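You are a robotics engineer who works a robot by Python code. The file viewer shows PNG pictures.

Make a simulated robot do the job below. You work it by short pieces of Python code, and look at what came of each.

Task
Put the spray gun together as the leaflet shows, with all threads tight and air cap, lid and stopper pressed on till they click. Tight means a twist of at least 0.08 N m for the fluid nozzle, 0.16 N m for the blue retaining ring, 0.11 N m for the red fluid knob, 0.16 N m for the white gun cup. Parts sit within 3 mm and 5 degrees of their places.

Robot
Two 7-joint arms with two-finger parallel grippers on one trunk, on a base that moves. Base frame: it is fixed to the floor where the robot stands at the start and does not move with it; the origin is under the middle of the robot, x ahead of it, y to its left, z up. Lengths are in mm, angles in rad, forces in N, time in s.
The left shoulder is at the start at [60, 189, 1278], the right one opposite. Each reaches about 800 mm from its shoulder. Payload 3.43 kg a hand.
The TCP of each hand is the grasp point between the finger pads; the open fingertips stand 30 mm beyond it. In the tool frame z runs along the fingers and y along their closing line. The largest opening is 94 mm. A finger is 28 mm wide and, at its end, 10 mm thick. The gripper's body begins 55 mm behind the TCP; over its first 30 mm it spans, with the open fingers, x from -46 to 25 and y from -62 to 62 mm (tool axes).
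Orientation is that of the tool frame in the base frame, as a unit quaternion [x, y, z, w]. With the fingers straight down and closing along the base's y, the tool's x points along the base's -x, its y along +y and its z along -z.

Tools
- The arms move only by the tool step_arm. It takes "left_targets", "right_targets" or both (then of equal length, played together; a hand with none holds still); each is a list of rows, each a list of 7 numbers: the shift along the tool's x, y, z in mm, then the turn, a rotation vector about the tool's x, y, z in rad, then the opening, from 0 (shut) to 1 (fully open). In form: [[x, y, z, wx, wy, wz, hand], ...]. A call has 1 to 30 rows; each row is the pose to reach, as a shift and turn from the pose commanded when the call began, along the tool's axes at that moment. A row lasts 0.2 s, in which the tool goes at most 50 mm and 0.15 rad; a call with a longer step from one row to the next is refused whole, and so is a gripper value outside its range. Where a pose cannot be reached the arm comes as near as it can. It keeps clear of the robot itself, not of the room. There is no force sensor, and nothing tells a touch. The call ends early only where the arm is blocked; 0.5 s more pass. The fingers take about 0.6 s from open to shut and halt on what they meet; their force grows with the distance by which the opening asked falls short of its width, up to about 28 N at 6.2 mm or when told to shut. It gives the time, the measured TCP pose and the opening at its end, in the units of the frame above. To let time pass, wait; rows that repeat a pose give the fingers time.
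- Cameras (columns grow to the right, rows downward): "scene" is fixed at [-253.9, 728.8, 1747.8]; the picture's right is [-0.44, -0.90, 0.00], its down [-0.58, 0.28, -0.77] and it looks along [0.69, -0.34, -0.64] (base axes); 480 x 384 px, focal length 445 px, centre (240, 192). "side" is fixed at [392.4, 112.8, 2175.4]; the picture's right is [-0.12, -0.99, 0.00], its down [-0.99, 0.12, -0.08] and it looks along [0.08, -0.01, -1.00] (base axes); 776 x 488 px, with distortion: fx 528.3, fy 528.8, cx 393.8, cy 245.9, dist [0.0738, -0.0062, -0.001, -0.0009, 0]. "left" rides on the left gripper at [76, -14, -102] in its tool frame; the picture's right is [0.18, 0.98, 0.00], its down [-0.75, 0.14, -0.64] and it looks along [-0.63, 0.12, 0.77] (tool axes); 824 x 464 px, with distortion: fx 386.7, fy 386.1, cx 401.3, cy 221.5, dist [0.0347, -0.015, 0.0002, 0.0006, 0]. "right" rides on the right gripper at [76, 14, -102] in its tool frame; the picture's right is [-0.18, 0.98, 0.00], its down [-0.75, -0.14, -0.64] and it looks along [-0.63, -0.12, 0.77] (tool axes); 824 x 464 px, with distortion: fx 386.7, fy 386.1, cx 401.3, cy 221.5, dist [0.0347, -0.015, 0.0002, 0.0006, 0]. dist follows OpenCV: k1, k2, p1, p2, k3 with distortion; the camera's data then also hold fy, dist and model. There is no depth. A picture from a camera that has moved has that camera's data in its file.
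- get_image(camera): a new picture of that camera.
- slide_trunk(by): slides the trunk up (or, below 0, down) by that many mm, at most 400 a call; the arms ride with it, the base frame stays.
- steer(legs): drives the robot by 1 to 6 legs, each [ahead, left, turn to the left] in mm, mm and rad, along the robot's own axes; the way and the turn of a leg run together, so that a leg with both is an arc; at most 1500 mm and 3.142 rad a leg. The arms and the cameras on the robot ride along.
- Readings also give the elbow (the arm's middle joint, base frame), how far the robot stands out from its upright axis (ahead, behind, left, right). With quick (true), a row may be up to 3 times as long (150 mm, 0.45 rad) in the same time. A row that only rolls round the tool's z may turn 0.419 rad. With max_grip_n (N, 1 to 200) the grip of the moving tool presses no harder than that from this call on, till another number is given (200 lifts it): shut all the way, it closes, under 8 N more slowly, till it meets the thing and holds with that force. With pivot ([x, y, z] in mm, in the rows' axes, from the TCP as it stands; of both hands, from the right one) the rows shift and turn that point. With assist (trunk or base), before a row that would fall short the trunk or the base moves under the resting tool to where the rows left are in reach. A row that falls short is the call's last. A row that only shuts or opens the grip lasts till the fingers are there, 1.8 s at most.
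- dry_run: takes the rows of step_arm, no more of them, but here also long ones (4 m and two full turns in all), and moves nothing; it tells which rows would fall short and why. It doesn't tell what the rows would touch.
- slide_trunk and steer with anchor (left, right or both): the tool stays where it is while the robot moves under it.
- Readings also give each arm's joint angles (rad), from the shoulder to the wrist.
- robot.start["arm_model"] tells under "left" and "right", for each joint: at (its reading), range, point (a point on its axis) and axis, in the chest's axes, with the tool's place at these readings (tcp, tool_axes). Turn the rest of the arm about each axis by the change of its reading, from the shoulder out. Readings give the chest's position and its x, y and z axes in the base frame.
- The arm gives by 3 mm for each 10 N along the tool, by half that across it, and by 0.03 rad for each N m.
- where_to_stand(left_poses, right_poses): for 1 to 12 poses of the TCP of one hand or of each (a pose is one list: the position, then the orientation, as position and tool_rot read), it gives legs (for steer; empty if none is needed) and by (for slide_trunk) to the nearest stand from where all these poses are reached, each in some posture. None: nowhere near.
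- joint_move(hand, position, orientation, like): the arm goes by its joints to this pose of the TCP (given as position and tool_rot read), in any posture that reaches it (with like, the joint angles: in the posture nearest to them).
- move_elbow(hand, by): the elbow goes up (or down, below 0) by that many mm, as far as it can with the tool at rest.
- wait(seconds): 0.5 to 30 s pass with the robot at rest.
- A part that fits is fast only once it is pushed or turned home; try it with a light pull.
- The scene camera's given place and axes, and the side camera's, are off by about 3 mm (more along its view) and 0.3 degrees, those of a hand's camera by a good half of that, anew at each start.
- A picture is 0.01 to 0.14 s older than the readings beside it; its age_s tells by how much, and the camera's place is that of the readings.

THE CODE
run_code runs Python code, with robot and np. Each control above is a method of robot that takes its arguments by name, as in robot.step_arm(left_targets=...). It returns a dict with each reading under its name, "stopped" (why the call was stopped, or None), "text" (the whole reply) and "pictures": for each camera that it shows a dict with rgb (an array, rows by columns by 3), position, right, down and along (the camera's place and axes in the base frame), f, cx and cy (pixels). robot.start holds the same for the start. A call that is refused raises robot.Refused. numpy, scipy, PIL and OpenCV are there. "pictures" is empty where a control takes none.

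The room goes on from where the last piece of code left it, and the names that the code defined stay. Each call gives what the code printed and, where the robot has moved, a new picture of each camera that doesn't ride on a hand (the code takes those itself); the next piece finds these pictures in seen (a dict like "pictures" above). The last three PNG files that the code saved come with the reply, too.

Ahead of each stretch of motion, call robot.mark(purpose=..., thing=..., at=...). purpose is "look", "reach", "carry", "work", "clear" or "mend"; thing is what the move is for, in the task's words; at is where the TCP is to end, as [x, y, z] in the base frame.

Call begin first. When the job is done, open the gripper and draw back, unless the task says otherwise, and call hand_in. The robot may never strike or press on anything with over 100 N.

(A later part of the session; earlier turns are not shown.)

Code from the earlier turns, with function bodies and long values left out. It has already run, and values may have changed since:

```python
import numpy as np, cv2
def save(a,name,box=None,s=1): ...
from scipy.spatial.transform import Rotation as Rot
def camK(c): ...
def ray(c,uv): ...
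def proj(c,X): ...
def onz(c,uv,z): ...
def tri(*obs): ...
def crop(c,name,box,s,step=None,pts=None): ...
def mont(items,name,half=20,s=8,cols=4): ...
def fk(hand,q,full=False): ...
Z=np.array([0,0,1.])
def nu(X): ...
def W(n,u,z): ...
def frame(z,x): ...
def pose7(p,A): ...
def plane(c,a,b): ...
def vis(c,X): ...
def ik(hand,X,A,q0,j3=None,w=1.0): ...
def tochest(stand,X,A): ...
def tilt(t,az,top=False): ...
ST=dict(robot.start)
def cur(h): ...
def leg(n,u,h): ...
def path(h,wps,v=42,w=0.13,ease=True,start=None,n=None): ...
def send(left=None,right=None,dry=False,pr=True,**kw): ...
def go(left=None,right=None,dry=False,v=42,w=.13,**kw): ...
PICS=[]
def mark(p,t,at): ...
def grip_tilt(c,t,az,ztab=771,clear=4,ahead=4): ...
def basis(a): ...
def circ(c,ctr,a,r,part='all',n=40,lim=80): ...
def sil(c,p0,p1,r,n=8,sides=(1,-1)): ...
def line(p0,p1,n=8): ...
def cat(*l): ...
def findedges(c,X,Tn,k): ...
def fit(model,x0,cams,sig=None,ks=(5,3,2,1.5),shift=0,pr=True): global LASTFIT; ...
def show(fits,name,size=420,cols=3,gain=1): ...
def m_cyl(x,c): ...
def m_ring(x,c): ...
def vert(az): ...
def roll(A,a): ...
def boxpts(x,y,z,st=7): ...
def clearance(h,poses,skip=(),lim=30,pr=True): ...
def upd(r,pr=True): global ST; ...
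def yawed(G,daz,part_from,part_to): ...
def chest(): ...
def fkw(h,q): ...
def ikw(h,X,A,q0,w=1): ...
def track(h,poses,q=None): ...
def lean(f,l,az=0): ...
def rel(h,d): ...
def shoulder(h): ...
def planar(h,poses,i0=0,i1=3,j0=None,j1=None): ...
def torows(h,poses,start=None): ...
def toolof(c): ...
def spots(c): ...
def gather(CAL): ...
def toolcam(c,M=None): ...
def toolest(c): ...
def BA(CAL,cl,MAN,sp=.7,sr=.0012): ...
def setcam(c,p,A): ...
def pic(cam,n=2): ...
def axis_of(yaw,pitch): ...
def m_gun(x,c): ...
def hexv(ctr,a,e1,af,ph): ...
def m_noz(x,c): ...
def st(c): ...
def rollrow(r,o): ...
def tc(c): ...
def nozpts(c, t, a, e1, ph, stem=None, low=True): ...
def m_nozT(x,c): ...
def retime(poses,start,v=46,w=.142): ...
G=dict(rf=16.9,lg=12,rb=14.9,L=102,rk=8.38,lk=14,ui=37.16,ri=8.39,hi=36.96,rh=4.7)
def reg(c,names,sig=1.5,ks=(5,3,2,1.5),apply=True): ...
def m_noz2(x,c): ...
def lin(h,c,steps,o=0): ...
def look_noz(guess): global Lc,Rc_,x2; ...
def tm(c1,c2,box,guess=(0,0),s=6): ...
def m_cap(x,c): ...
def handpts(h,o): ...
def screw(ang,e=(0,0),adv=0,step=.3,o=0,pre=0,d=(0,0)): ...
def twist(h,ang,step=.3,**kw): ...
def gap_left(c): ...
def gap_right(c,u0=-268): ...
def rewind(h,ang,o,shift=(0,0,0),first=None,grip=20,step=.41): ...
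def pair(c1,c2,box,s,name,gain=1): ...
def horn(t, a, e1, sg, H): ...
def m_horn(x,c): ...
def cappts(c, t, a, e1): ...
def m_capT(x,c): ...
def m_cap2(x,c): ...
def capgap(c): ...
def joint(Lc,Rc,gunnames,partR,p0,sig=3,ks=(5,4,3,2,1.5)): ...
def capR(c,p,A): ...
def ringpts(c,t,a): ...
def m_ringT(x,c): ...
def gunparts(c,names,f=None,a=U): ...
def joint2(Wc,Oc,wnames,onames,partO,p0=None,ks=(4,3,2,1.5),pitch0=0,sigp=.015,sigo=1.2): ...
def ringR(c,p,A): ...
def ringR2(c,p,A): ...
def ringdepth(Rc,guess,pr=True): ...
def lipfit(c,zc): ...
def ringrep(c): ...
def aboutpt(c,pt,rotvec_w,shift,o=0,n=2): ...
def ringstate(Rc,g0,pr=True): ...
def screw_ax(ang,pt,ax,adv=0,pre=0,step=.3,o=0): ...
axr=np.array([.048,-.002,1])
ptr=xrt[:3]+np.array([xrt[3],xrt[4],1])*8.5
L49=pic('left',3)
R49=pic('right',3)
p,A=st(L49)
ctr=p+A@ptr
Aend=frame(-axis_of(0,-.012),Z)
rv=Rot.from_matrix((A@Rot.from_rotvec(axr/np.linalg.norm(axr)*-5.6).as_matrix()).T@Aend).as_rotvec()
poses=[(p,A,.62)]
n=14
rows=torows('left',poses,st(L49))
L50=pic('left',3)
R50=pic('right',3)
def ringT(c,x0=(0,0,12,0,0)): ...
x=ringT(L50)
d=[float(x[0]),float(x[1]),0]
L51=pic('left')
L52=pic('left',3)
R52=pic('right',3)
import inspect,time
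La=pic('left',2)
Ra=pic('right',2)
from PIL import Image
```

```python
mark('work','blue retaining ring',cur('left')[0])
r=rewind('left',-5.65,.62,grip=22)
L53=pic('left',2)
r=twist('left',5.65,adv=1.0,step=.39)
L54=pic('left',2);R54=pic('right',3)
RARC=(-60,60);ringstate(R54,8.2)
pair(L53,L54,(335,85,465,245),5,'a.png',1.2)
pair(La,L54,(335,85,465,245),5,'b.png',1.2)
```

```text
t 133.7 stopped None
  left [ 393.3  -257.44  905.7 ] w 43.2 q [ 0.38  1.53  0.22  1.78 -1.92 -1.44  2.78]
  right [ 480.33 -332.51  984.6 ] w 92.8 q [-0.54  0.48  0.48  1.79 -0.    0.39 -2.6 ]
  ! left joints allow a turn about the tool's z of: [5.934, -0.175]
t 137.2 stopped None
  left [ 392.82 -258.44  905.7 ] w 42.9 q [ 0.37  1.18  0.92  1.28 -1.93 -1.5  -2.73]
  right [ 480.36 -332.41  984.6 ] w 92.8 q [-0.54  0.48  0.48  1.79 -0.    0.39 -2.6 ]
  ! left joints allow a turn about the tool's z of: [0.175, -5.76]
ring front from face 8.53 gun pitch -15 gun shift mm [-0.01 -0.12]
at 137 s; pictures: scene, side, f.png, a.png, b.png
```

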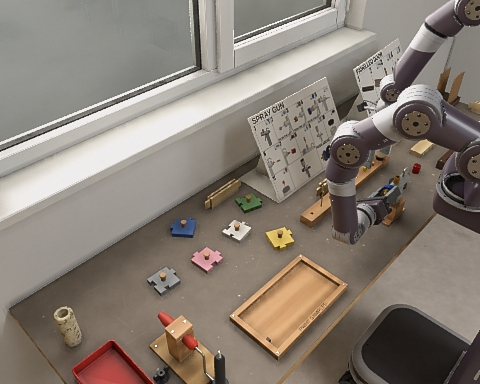

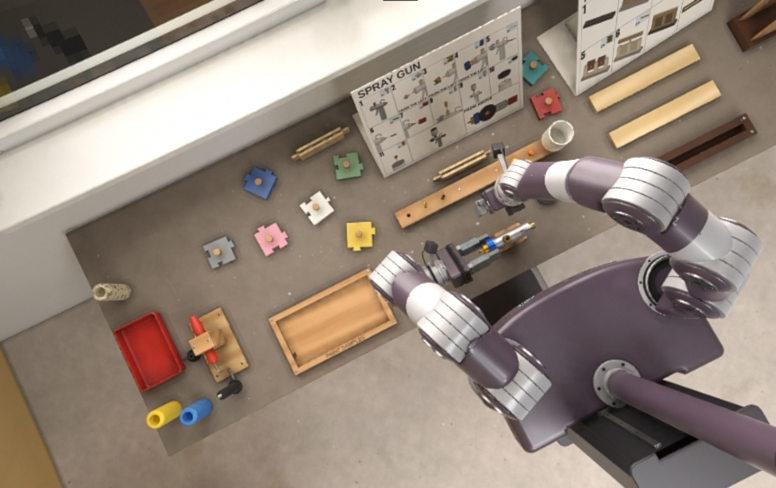

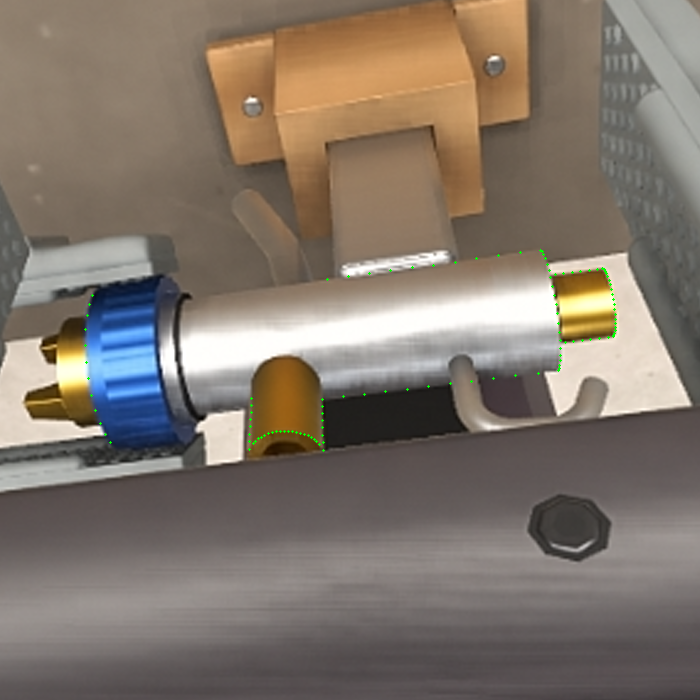

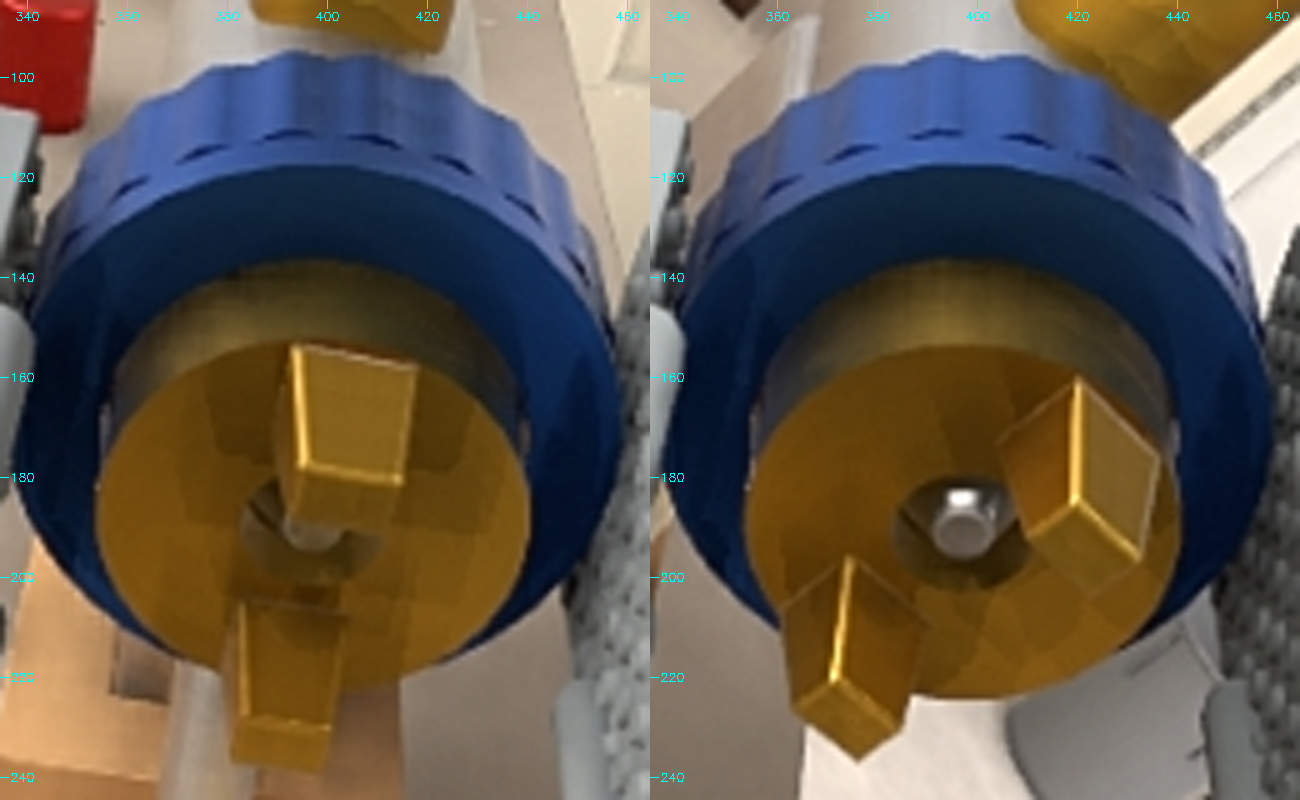

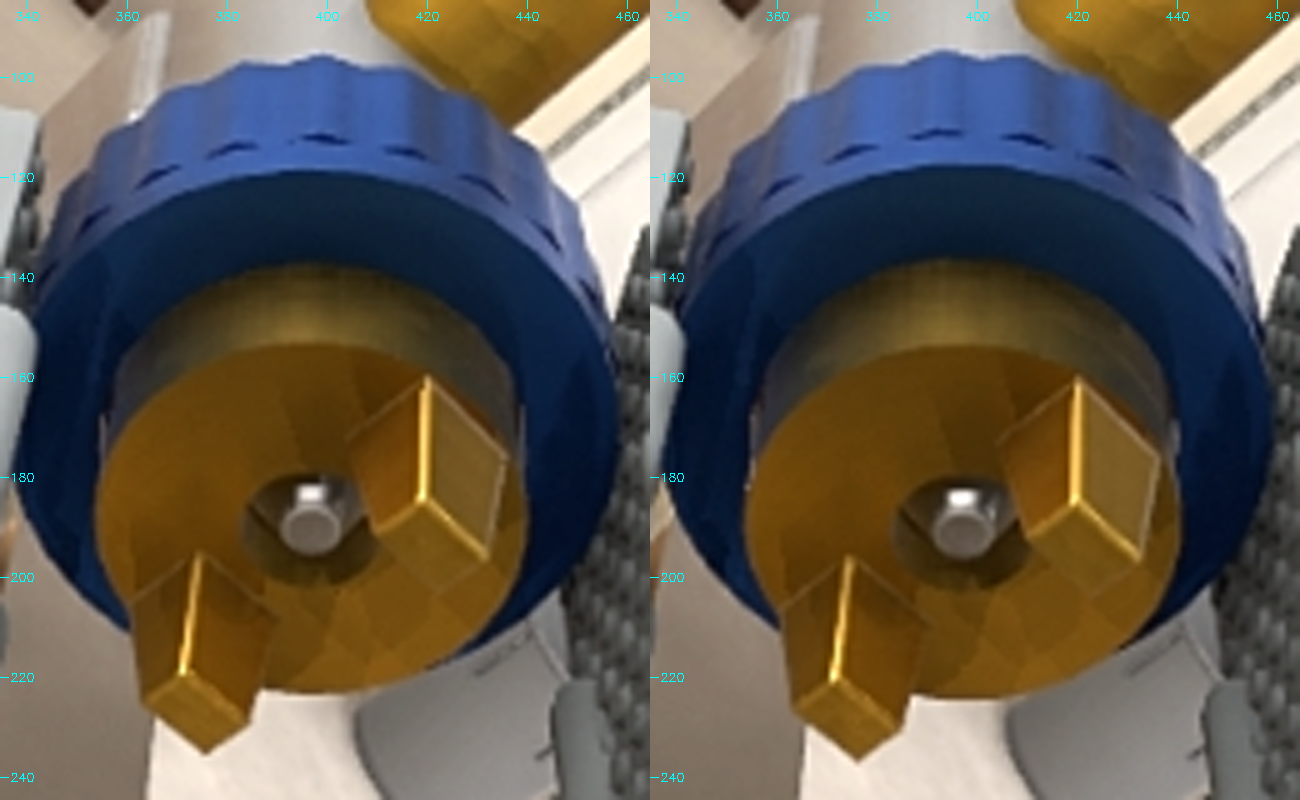

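```python
mark('work','blue retaining ring',cur('left')[0])
r=rewind('left',-5.6,.62,grip=17)
L55=pic('left',3)
r=twist('left',3.0,adv=0.5,step=.39)
L56=pic('left',3);R56=pic('right',3)
ringstate(R56,7.9)
pair(L55,L56,(335,85,465,245),5,'a.png',1.2)
pair(R54,R56,(285,195,385,295),6,'b.png',1.2)
```

```text
t 141.7 stopped None
  left [ 392.76 -258.31  906.1 ] w 42.7 q [ 0.37  1.49  0.32  1.72 -1.92 -1.45  2.74]
  right [ 480.14 -332.44  984.5 ] w 92.8 q [-0.54  0.48  0.48  1.79 -0.    0.39 -2.6 ]
  ! left joints allow a turn about the tool's z of: [5.934, -0.175]
t 143.8 stopped None
  left [ 392.34 -259.75  906.  ] w 42.3 q [ 0.36  1.35  0.58  1.54 -1.93 -1.47 -0.21]
  right [ 480.42 -332.54  984.5 ] w 92.8 q [-0.54  0.49  0.47  1.8  -0.    0.39 -2.6 ]
  ! left joints allow a turn about the tool's z of: [2.967, -3.142]
ring front from face 8.05 gun pitch -18 gun shift mm [-0.5   0.42]
at 144 s; pictures: scene, side, f.png, a.png, b.png
```

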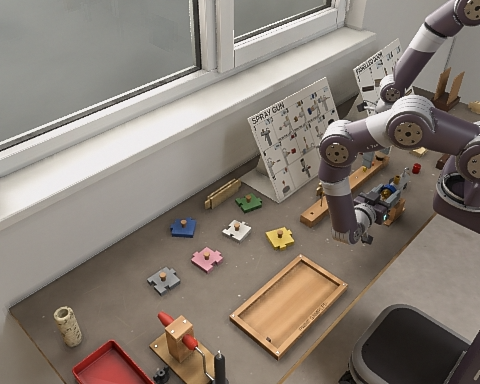

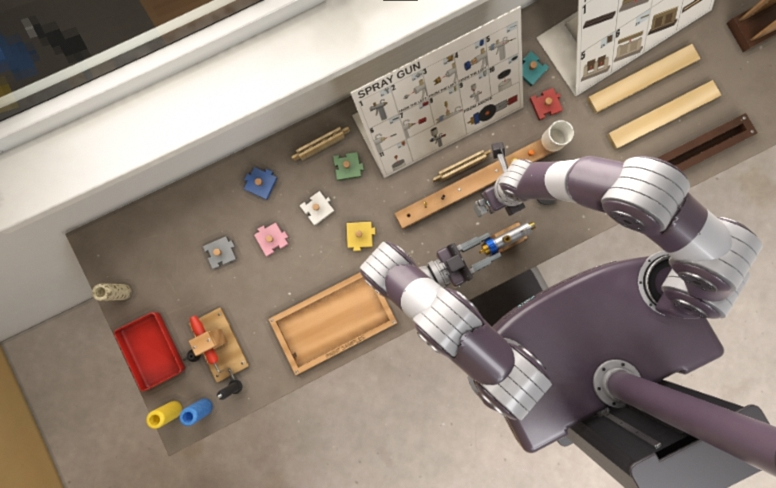

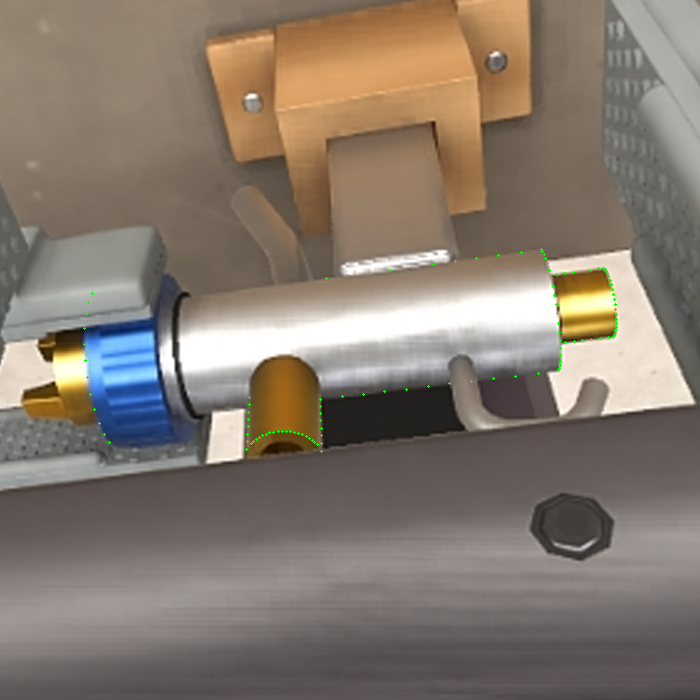

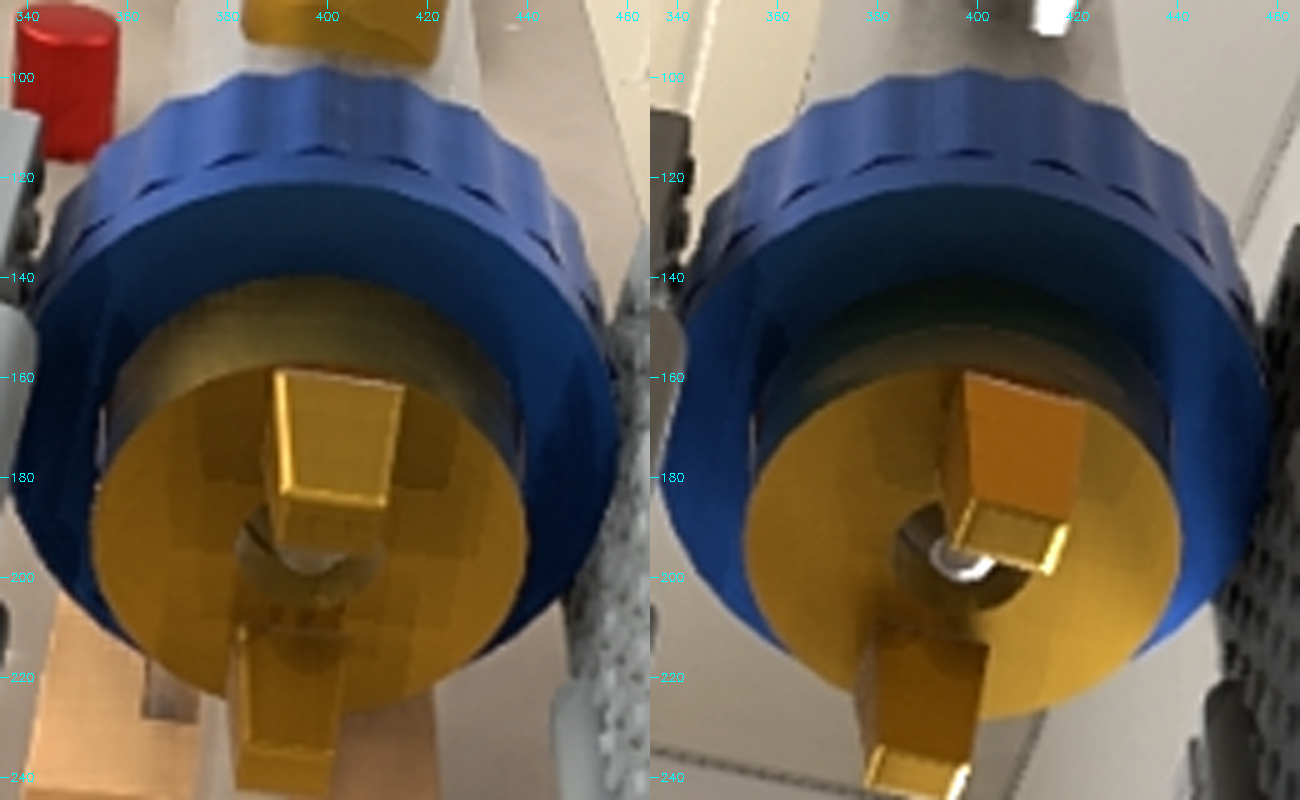

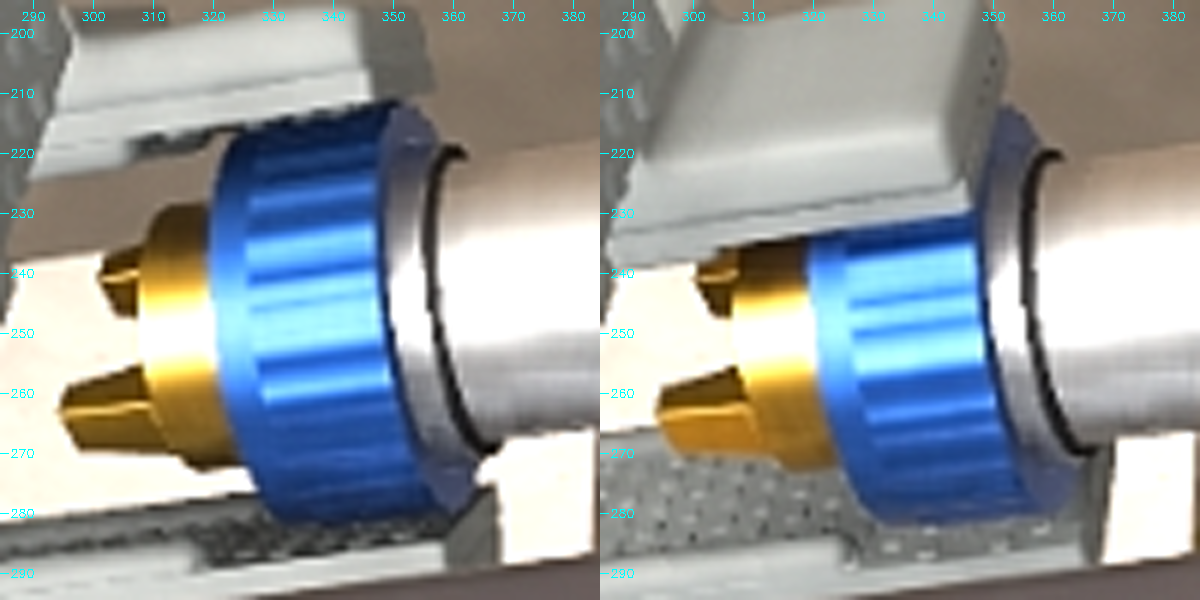

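```python
r=twist('left',2.65,adv=0.3,step=.39)
L57=pic('left',3);R57=pic('right',3)
ringstate(R57,7.6)
pair(L56,L57,(335,85,465,245),5,'a.png',1.2)
pair(R54,R57,(285,195,385,295),6,'b.png',1.2)
```

```text
t 145.6 stopped None
  left [ 393.33 -259.37  907.3 ] w 42.7 q [ 0.36  1.16  0.96  1.24 -1.93 -1.51 -2.77]
  right [ 480.27 -332.38  984.4 ] w 92.8 q [-0.54  0.49  0.47  1.79 -0.    0.39 -2.6 ]
  ! left joints allow a turn about the tool's z of: [0.349, -5.934]
ring front from face 8.07 gun pitch -20 gun shift mm [-0.68  0.5 ]
at 146 s; pictures: scene, side, f.png, a.png, b.png
```

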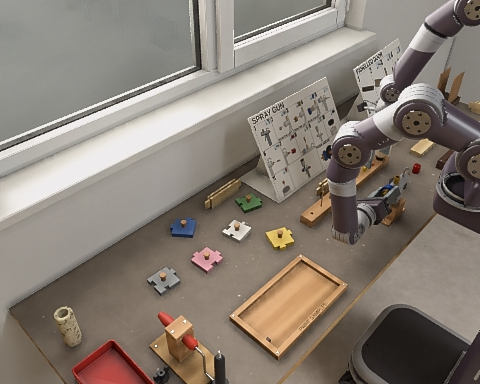

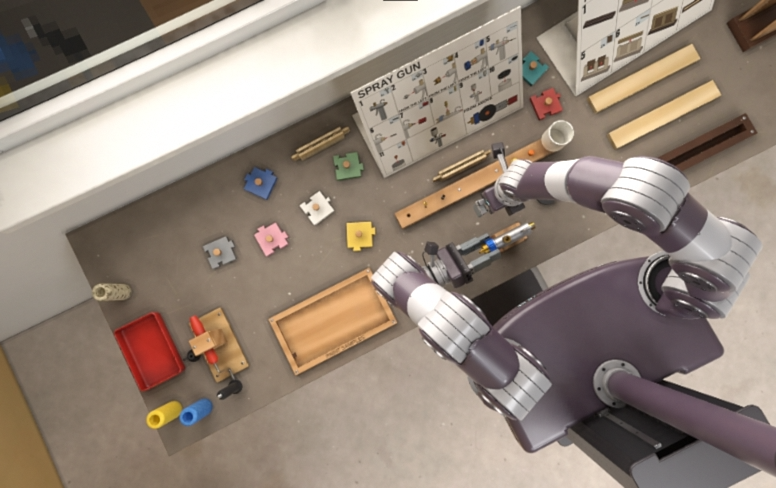

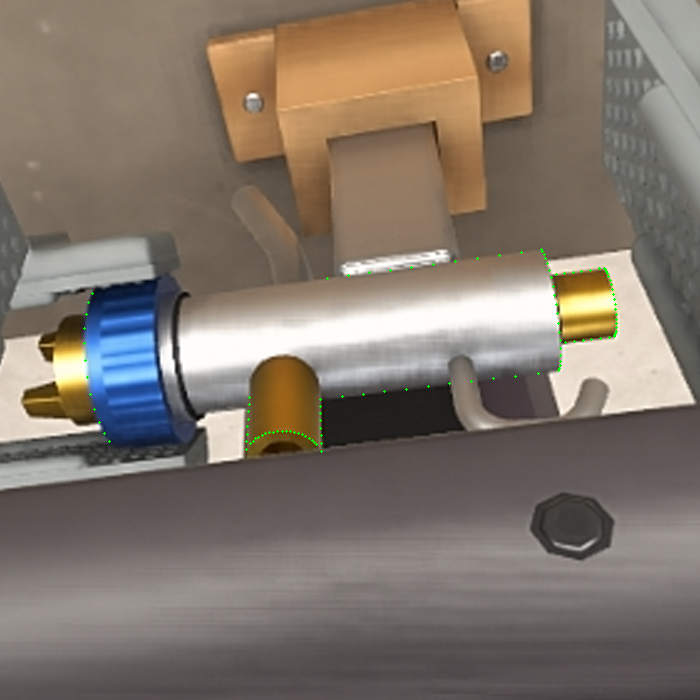

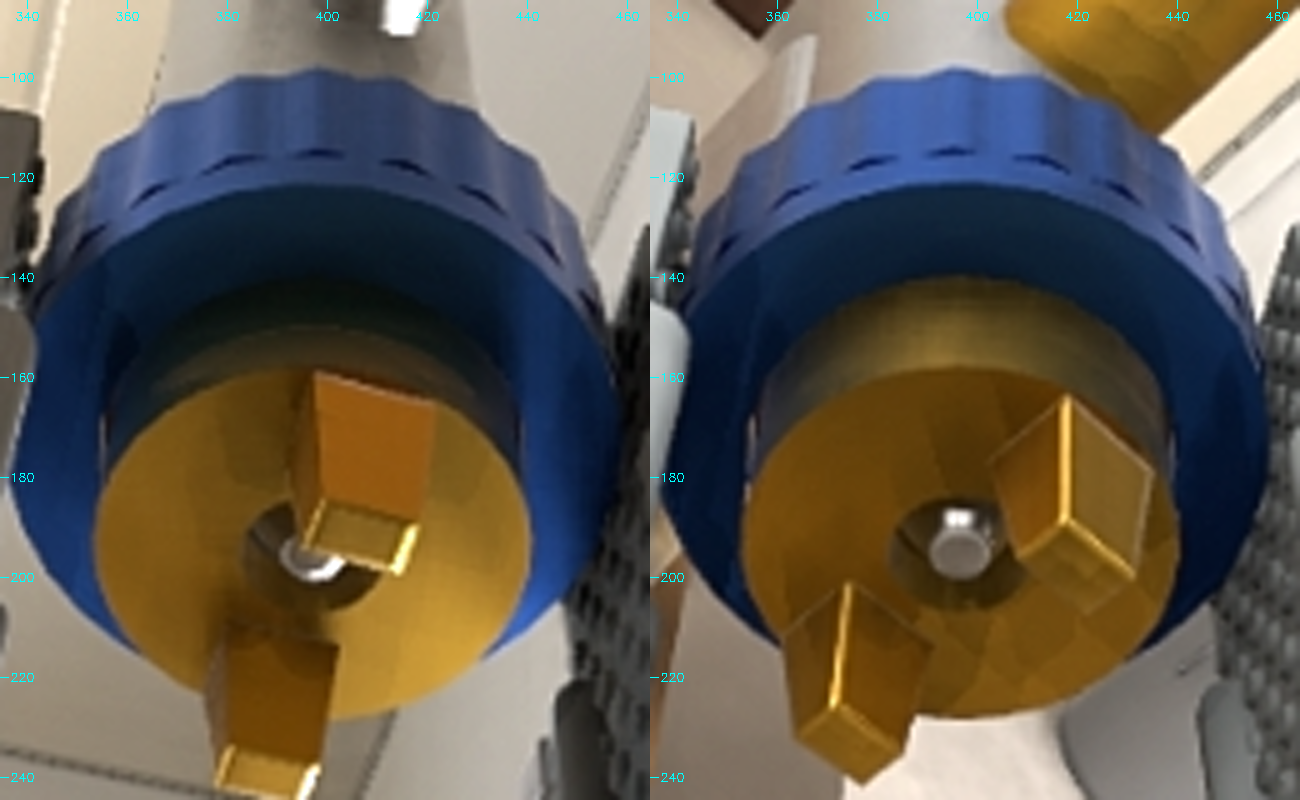

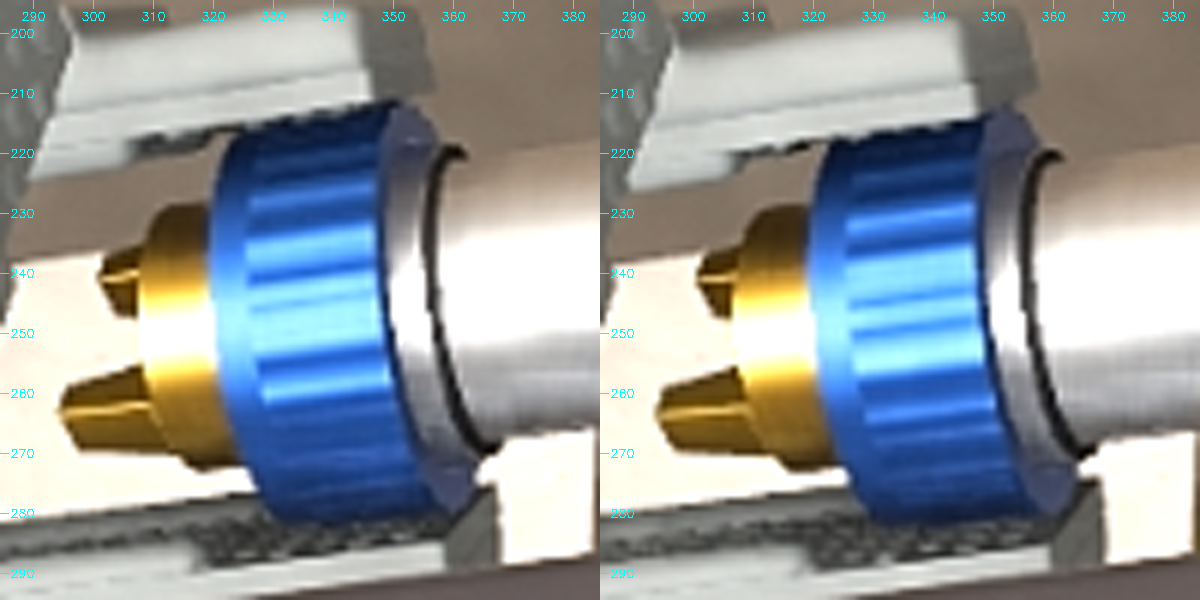

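```python
r=twist('left',0.131,adv=0.0,step=.14)
L58=pic('left',3);R58=pic('right',3)
pair(L57,L58,(335,85,465,245),5,'a.png',1.2)
Image.fromarray(np.hstack([crop(c['rgb'],None,(315,205,365,290),8) for c in(R54,R56,R57,R58)])).save('b.png')
```

```text
t 146.3 stopped None
  left [ 392.21 -257.79  907.8 ] w 42.4 q [ 0.37  1.16  0.98  1.23 -1.93 -1.51 -2.88]
  right [ 479.73 -332.4   984.7 ] w 92.8 q [-0.54  0.49  0.47  1.8  -0.    0.39 -2.6 ]
  ! left joints allow a turn about the tool's z of: [0.175, -5.934]
at 146 s; pictures: scene, side, a.png, b.png
```

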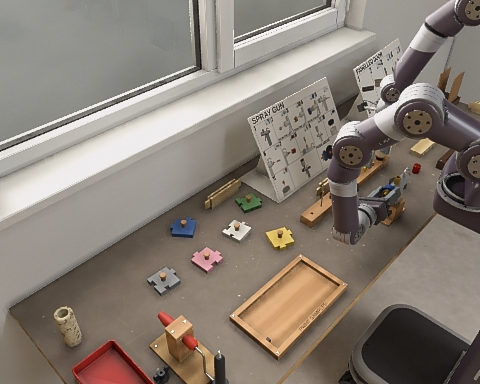

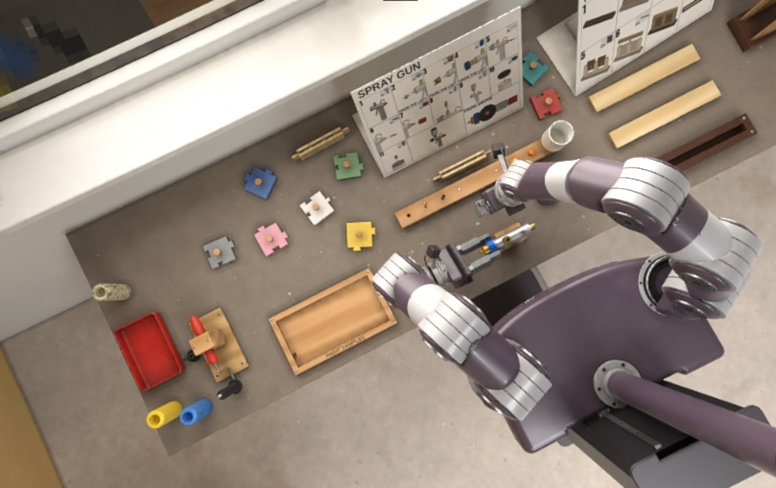

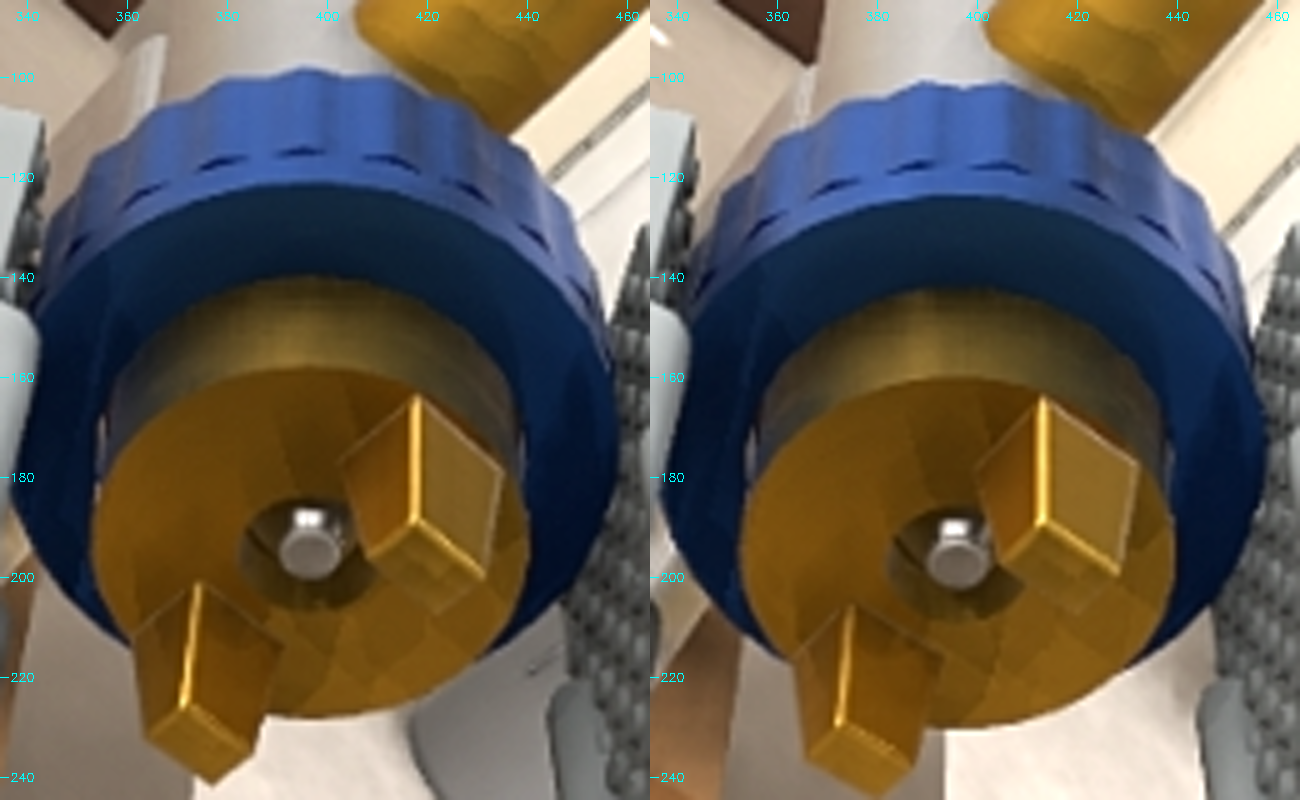

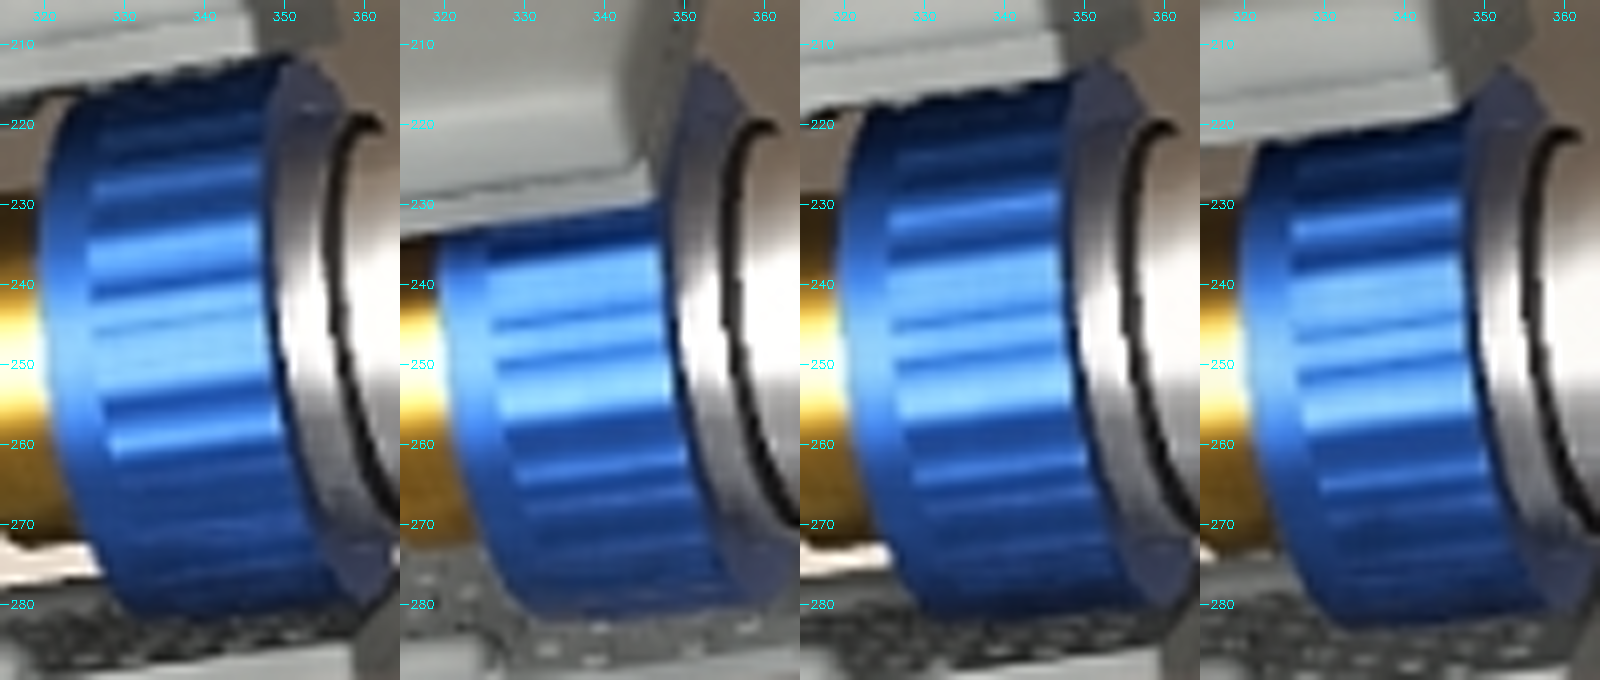

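```python
import types
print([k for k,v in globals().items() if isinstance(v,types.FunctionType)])
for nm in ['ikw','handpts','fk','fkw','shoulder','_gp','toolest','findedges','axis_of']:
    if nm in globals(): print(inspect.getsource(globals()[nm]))
print(G)
print({k:v for k,v in ST.items() if k!='text'})
# best leaflet views
LC=W(760,-350,900)
sc=[]
for c in PICS:
    if c['cam'] in('left','right'):
        d=LC-np.array(c['position']);a=d@np.array(c['along'])/np.linalg.norm(d)
        if a>.8: sc.append((round(np.linalg.norm(d)),round(a,2),c['id'],c['cam']))
print(sorted(sc)[:15])
```

```text
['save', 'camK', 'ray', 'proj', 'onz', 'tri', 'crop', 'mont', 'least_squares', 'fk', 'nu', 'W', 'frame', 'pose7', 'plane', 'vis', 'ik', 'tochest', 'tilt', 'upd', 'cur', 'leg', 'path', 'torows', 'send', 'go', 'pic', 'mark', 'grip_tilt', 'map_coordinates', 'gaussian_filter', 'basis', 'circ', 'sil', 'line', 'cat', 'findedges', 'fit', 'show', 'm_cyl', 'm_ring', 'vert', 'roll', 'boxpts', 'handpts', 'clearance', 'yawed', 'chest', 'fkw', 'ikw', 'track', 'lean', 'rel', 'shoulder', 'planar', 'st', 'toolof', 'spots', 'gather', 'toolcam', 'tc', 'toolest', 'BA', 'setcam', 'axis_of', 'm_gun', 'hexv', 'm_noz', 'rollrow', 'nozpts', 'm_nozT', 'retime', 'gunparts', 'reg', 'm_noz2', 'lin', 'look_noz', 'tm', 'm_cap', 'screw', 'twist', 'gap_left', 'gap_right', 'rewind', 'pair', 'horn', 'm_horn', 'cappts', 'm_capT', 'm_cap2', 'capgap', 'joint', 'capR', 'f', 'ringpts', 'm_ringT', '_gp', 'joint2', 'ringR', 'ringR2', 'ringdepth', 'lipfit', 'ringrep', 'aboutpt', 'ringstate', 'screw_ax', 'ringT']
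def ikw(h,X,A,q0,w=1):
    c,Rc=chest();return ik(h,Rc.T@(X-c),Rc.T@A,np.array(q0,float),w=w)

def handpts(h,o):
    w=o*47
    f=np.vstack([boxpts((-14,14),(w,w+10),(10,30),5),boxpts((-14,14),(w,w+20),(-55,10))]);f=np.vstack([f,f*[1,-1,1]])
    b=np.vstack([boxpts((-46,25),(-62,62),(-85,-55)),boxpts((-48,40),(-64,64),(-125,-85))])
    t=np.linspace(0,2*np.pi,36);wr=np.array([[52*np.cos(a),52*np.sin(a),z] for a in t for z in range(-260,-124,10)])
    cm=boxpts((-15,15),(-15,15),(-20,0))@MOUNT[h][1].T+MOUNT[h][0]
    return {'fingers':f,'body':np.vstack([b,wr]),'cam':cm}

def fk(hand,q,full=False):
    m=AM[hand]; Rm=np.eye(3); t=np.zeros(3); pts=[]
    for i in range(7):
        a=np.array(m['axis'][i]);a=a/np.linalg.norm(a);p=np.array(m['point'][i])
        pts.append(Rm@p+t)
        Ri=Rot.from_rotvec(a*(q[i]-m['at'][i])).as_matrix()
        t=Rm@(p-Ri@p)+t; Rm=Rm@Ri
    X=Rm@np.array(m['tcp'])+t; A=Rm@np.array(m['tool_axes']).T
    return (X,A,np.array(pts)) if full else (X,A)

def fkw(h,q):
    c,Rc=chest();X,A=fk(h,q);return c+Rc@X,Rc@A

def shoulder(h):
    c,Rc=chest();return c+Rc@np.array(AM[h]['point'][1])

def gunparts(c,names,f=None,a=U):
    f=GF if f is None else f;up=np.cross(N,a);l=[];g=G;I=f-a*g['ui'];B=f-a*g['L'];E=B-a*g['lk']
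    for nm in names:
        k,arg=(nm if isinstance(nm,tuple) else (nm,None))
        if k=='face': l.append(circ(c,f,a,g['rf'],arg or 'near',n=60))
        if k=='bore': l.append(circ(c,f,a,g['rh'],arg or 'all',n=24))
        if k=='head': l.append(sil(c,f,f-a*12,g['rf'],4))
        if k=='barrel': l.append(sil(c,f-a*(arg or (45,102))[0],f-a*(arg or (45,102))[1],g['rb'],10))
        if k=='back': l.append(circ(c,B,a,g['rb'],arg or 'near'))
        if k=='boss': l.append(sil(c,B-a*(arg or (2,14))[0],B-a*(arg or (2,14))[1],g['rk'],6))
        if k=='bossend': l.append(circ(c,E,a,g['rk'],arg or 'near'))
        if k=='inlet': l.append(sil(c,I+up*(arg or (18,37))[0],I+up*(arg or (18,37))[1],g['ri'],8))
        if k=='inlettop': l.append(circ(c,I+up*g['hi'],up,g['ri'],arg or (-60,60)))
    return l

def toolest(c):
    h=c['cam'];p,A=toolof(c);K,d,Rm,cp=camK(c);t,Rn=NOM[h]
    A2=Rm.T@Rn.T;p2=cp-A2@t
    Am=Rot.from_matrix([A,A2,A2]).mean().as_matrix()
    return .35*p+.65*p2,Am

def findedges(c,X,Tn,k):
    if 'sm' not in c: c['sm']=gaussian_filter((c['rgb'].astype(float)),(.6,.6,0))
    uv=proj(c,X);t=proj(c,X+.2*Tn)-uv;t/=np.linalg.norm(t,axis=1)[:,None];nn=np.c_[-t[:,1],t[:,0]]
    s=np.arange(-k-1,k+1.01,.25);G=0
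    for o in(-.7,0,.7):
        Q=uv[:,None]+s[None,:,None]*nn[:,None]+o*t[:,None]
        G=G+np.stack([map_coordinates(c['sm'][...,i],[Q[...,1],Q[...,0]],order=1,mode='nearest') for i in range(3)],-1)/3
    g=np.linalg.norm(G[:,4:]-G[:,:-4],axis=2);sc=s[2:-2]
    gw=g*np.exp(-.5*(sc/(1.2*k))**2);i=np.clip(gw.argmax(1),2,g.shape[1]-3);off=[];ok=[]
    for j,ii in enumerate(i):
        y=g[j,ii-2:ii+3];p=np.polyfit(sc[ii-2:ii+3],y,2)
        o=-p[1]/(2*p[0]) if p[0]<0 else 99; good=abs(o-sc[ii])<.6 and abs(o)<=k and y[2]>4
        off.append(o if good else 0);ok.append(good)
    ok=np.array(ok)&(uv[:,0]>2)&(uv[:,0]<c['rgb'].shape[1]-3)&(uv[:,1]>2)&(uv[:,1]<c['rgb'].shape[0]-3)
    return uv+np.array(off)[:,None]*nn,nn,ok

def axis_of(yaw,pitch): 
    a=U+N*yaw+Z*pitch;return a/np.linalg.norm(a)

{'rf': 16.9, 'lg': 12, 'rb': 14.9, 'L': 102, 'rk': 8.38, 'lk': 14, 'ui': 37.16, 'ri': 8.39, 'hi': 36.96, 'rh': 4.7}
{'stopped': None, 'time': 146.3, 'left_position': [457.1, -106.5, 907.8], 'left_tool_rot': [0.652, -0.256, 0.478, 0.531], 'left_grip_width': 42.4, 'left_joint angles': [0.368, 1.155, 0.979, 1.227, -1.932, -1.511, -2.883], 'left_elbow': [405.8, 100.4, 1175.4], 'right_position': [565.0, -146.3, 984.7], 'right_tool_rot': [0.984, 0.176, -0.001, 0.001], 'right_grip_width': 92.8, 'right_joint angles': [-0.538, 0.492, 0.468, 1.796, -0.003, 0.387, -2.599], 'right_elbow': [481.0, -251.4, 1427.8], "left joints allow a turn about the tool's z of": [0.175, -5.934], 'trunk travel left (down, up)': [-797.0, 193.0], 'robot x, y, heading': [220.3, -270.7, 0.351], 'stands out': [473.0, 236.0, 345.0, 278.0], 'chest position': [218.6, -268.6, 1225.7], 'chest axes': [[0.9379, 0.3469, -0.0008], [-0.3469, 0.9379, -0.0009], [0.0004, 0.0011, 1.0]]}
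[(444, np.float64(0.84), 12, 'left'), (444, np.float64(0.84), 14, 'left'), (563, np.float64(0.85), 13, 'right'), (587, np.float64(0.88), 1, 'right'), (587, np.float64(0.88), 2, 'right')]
at 146 s; pictures: none, as the robot has not moved
```

```python
for nm,i in(('a.png',12),('b.png',1)):
    c=PICS[i];uv=proj(c,[W(720,-135,790),W(720,-565,790),W(860,-135,1020),W(860,-565,1020)]);print(uv.round())
    x0,y0=np.maximum(uv.min(0)-10,0).astype(int);x1,y1=np.minimum(uv.max(0)+10,[823,463]).astype(int)
    crop(c['rgb'],nm,(x0,y0,x1,y1),max(1,int(1500/(x1-x0))))
# needle views
sc=[]
for c in PICS:
    if c['cam'] in('left','right'):
        X=W(563,-197,850);d=X-np.array(c['position']);uv=proj(c,X)[0]
        if d@np.array(c['along'])>50 and 10<uv[0]<814 and 10<uv[1]<260: sc.append((round(np.linalg.norm(d)),c['id'],c['cam'],uv.round().tolist()))
print(sorted(sc)[:12])
its=[(PICS[s[1]],proj(PICS[s[1]],W(563,-215,840))[0]) for s in sorted(sc)[:6]]
mont(its,'c.png',half=80,s=3,cols=3)
```

```text
[[ 439.  -15.]
 [ -51. -121.]
 [ 393.  237.]
 [  -6.  182.]]
[[360. 179.]
 [ 79. 208.]
 [366. 380.]
 [ 36. 403.]]
[(90, 21, 'left', [319.0, 68.0]), (152, 19, 'left', [355.0, 20.0]), (180, 46, 'left', [212.0, 238.0]), (462, 1, 'right', [270.0, 95.0]), (462, 2, 'right', [270.0, 96.0])]
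at 146 s; pictures: a.png, b.png, c.png
```

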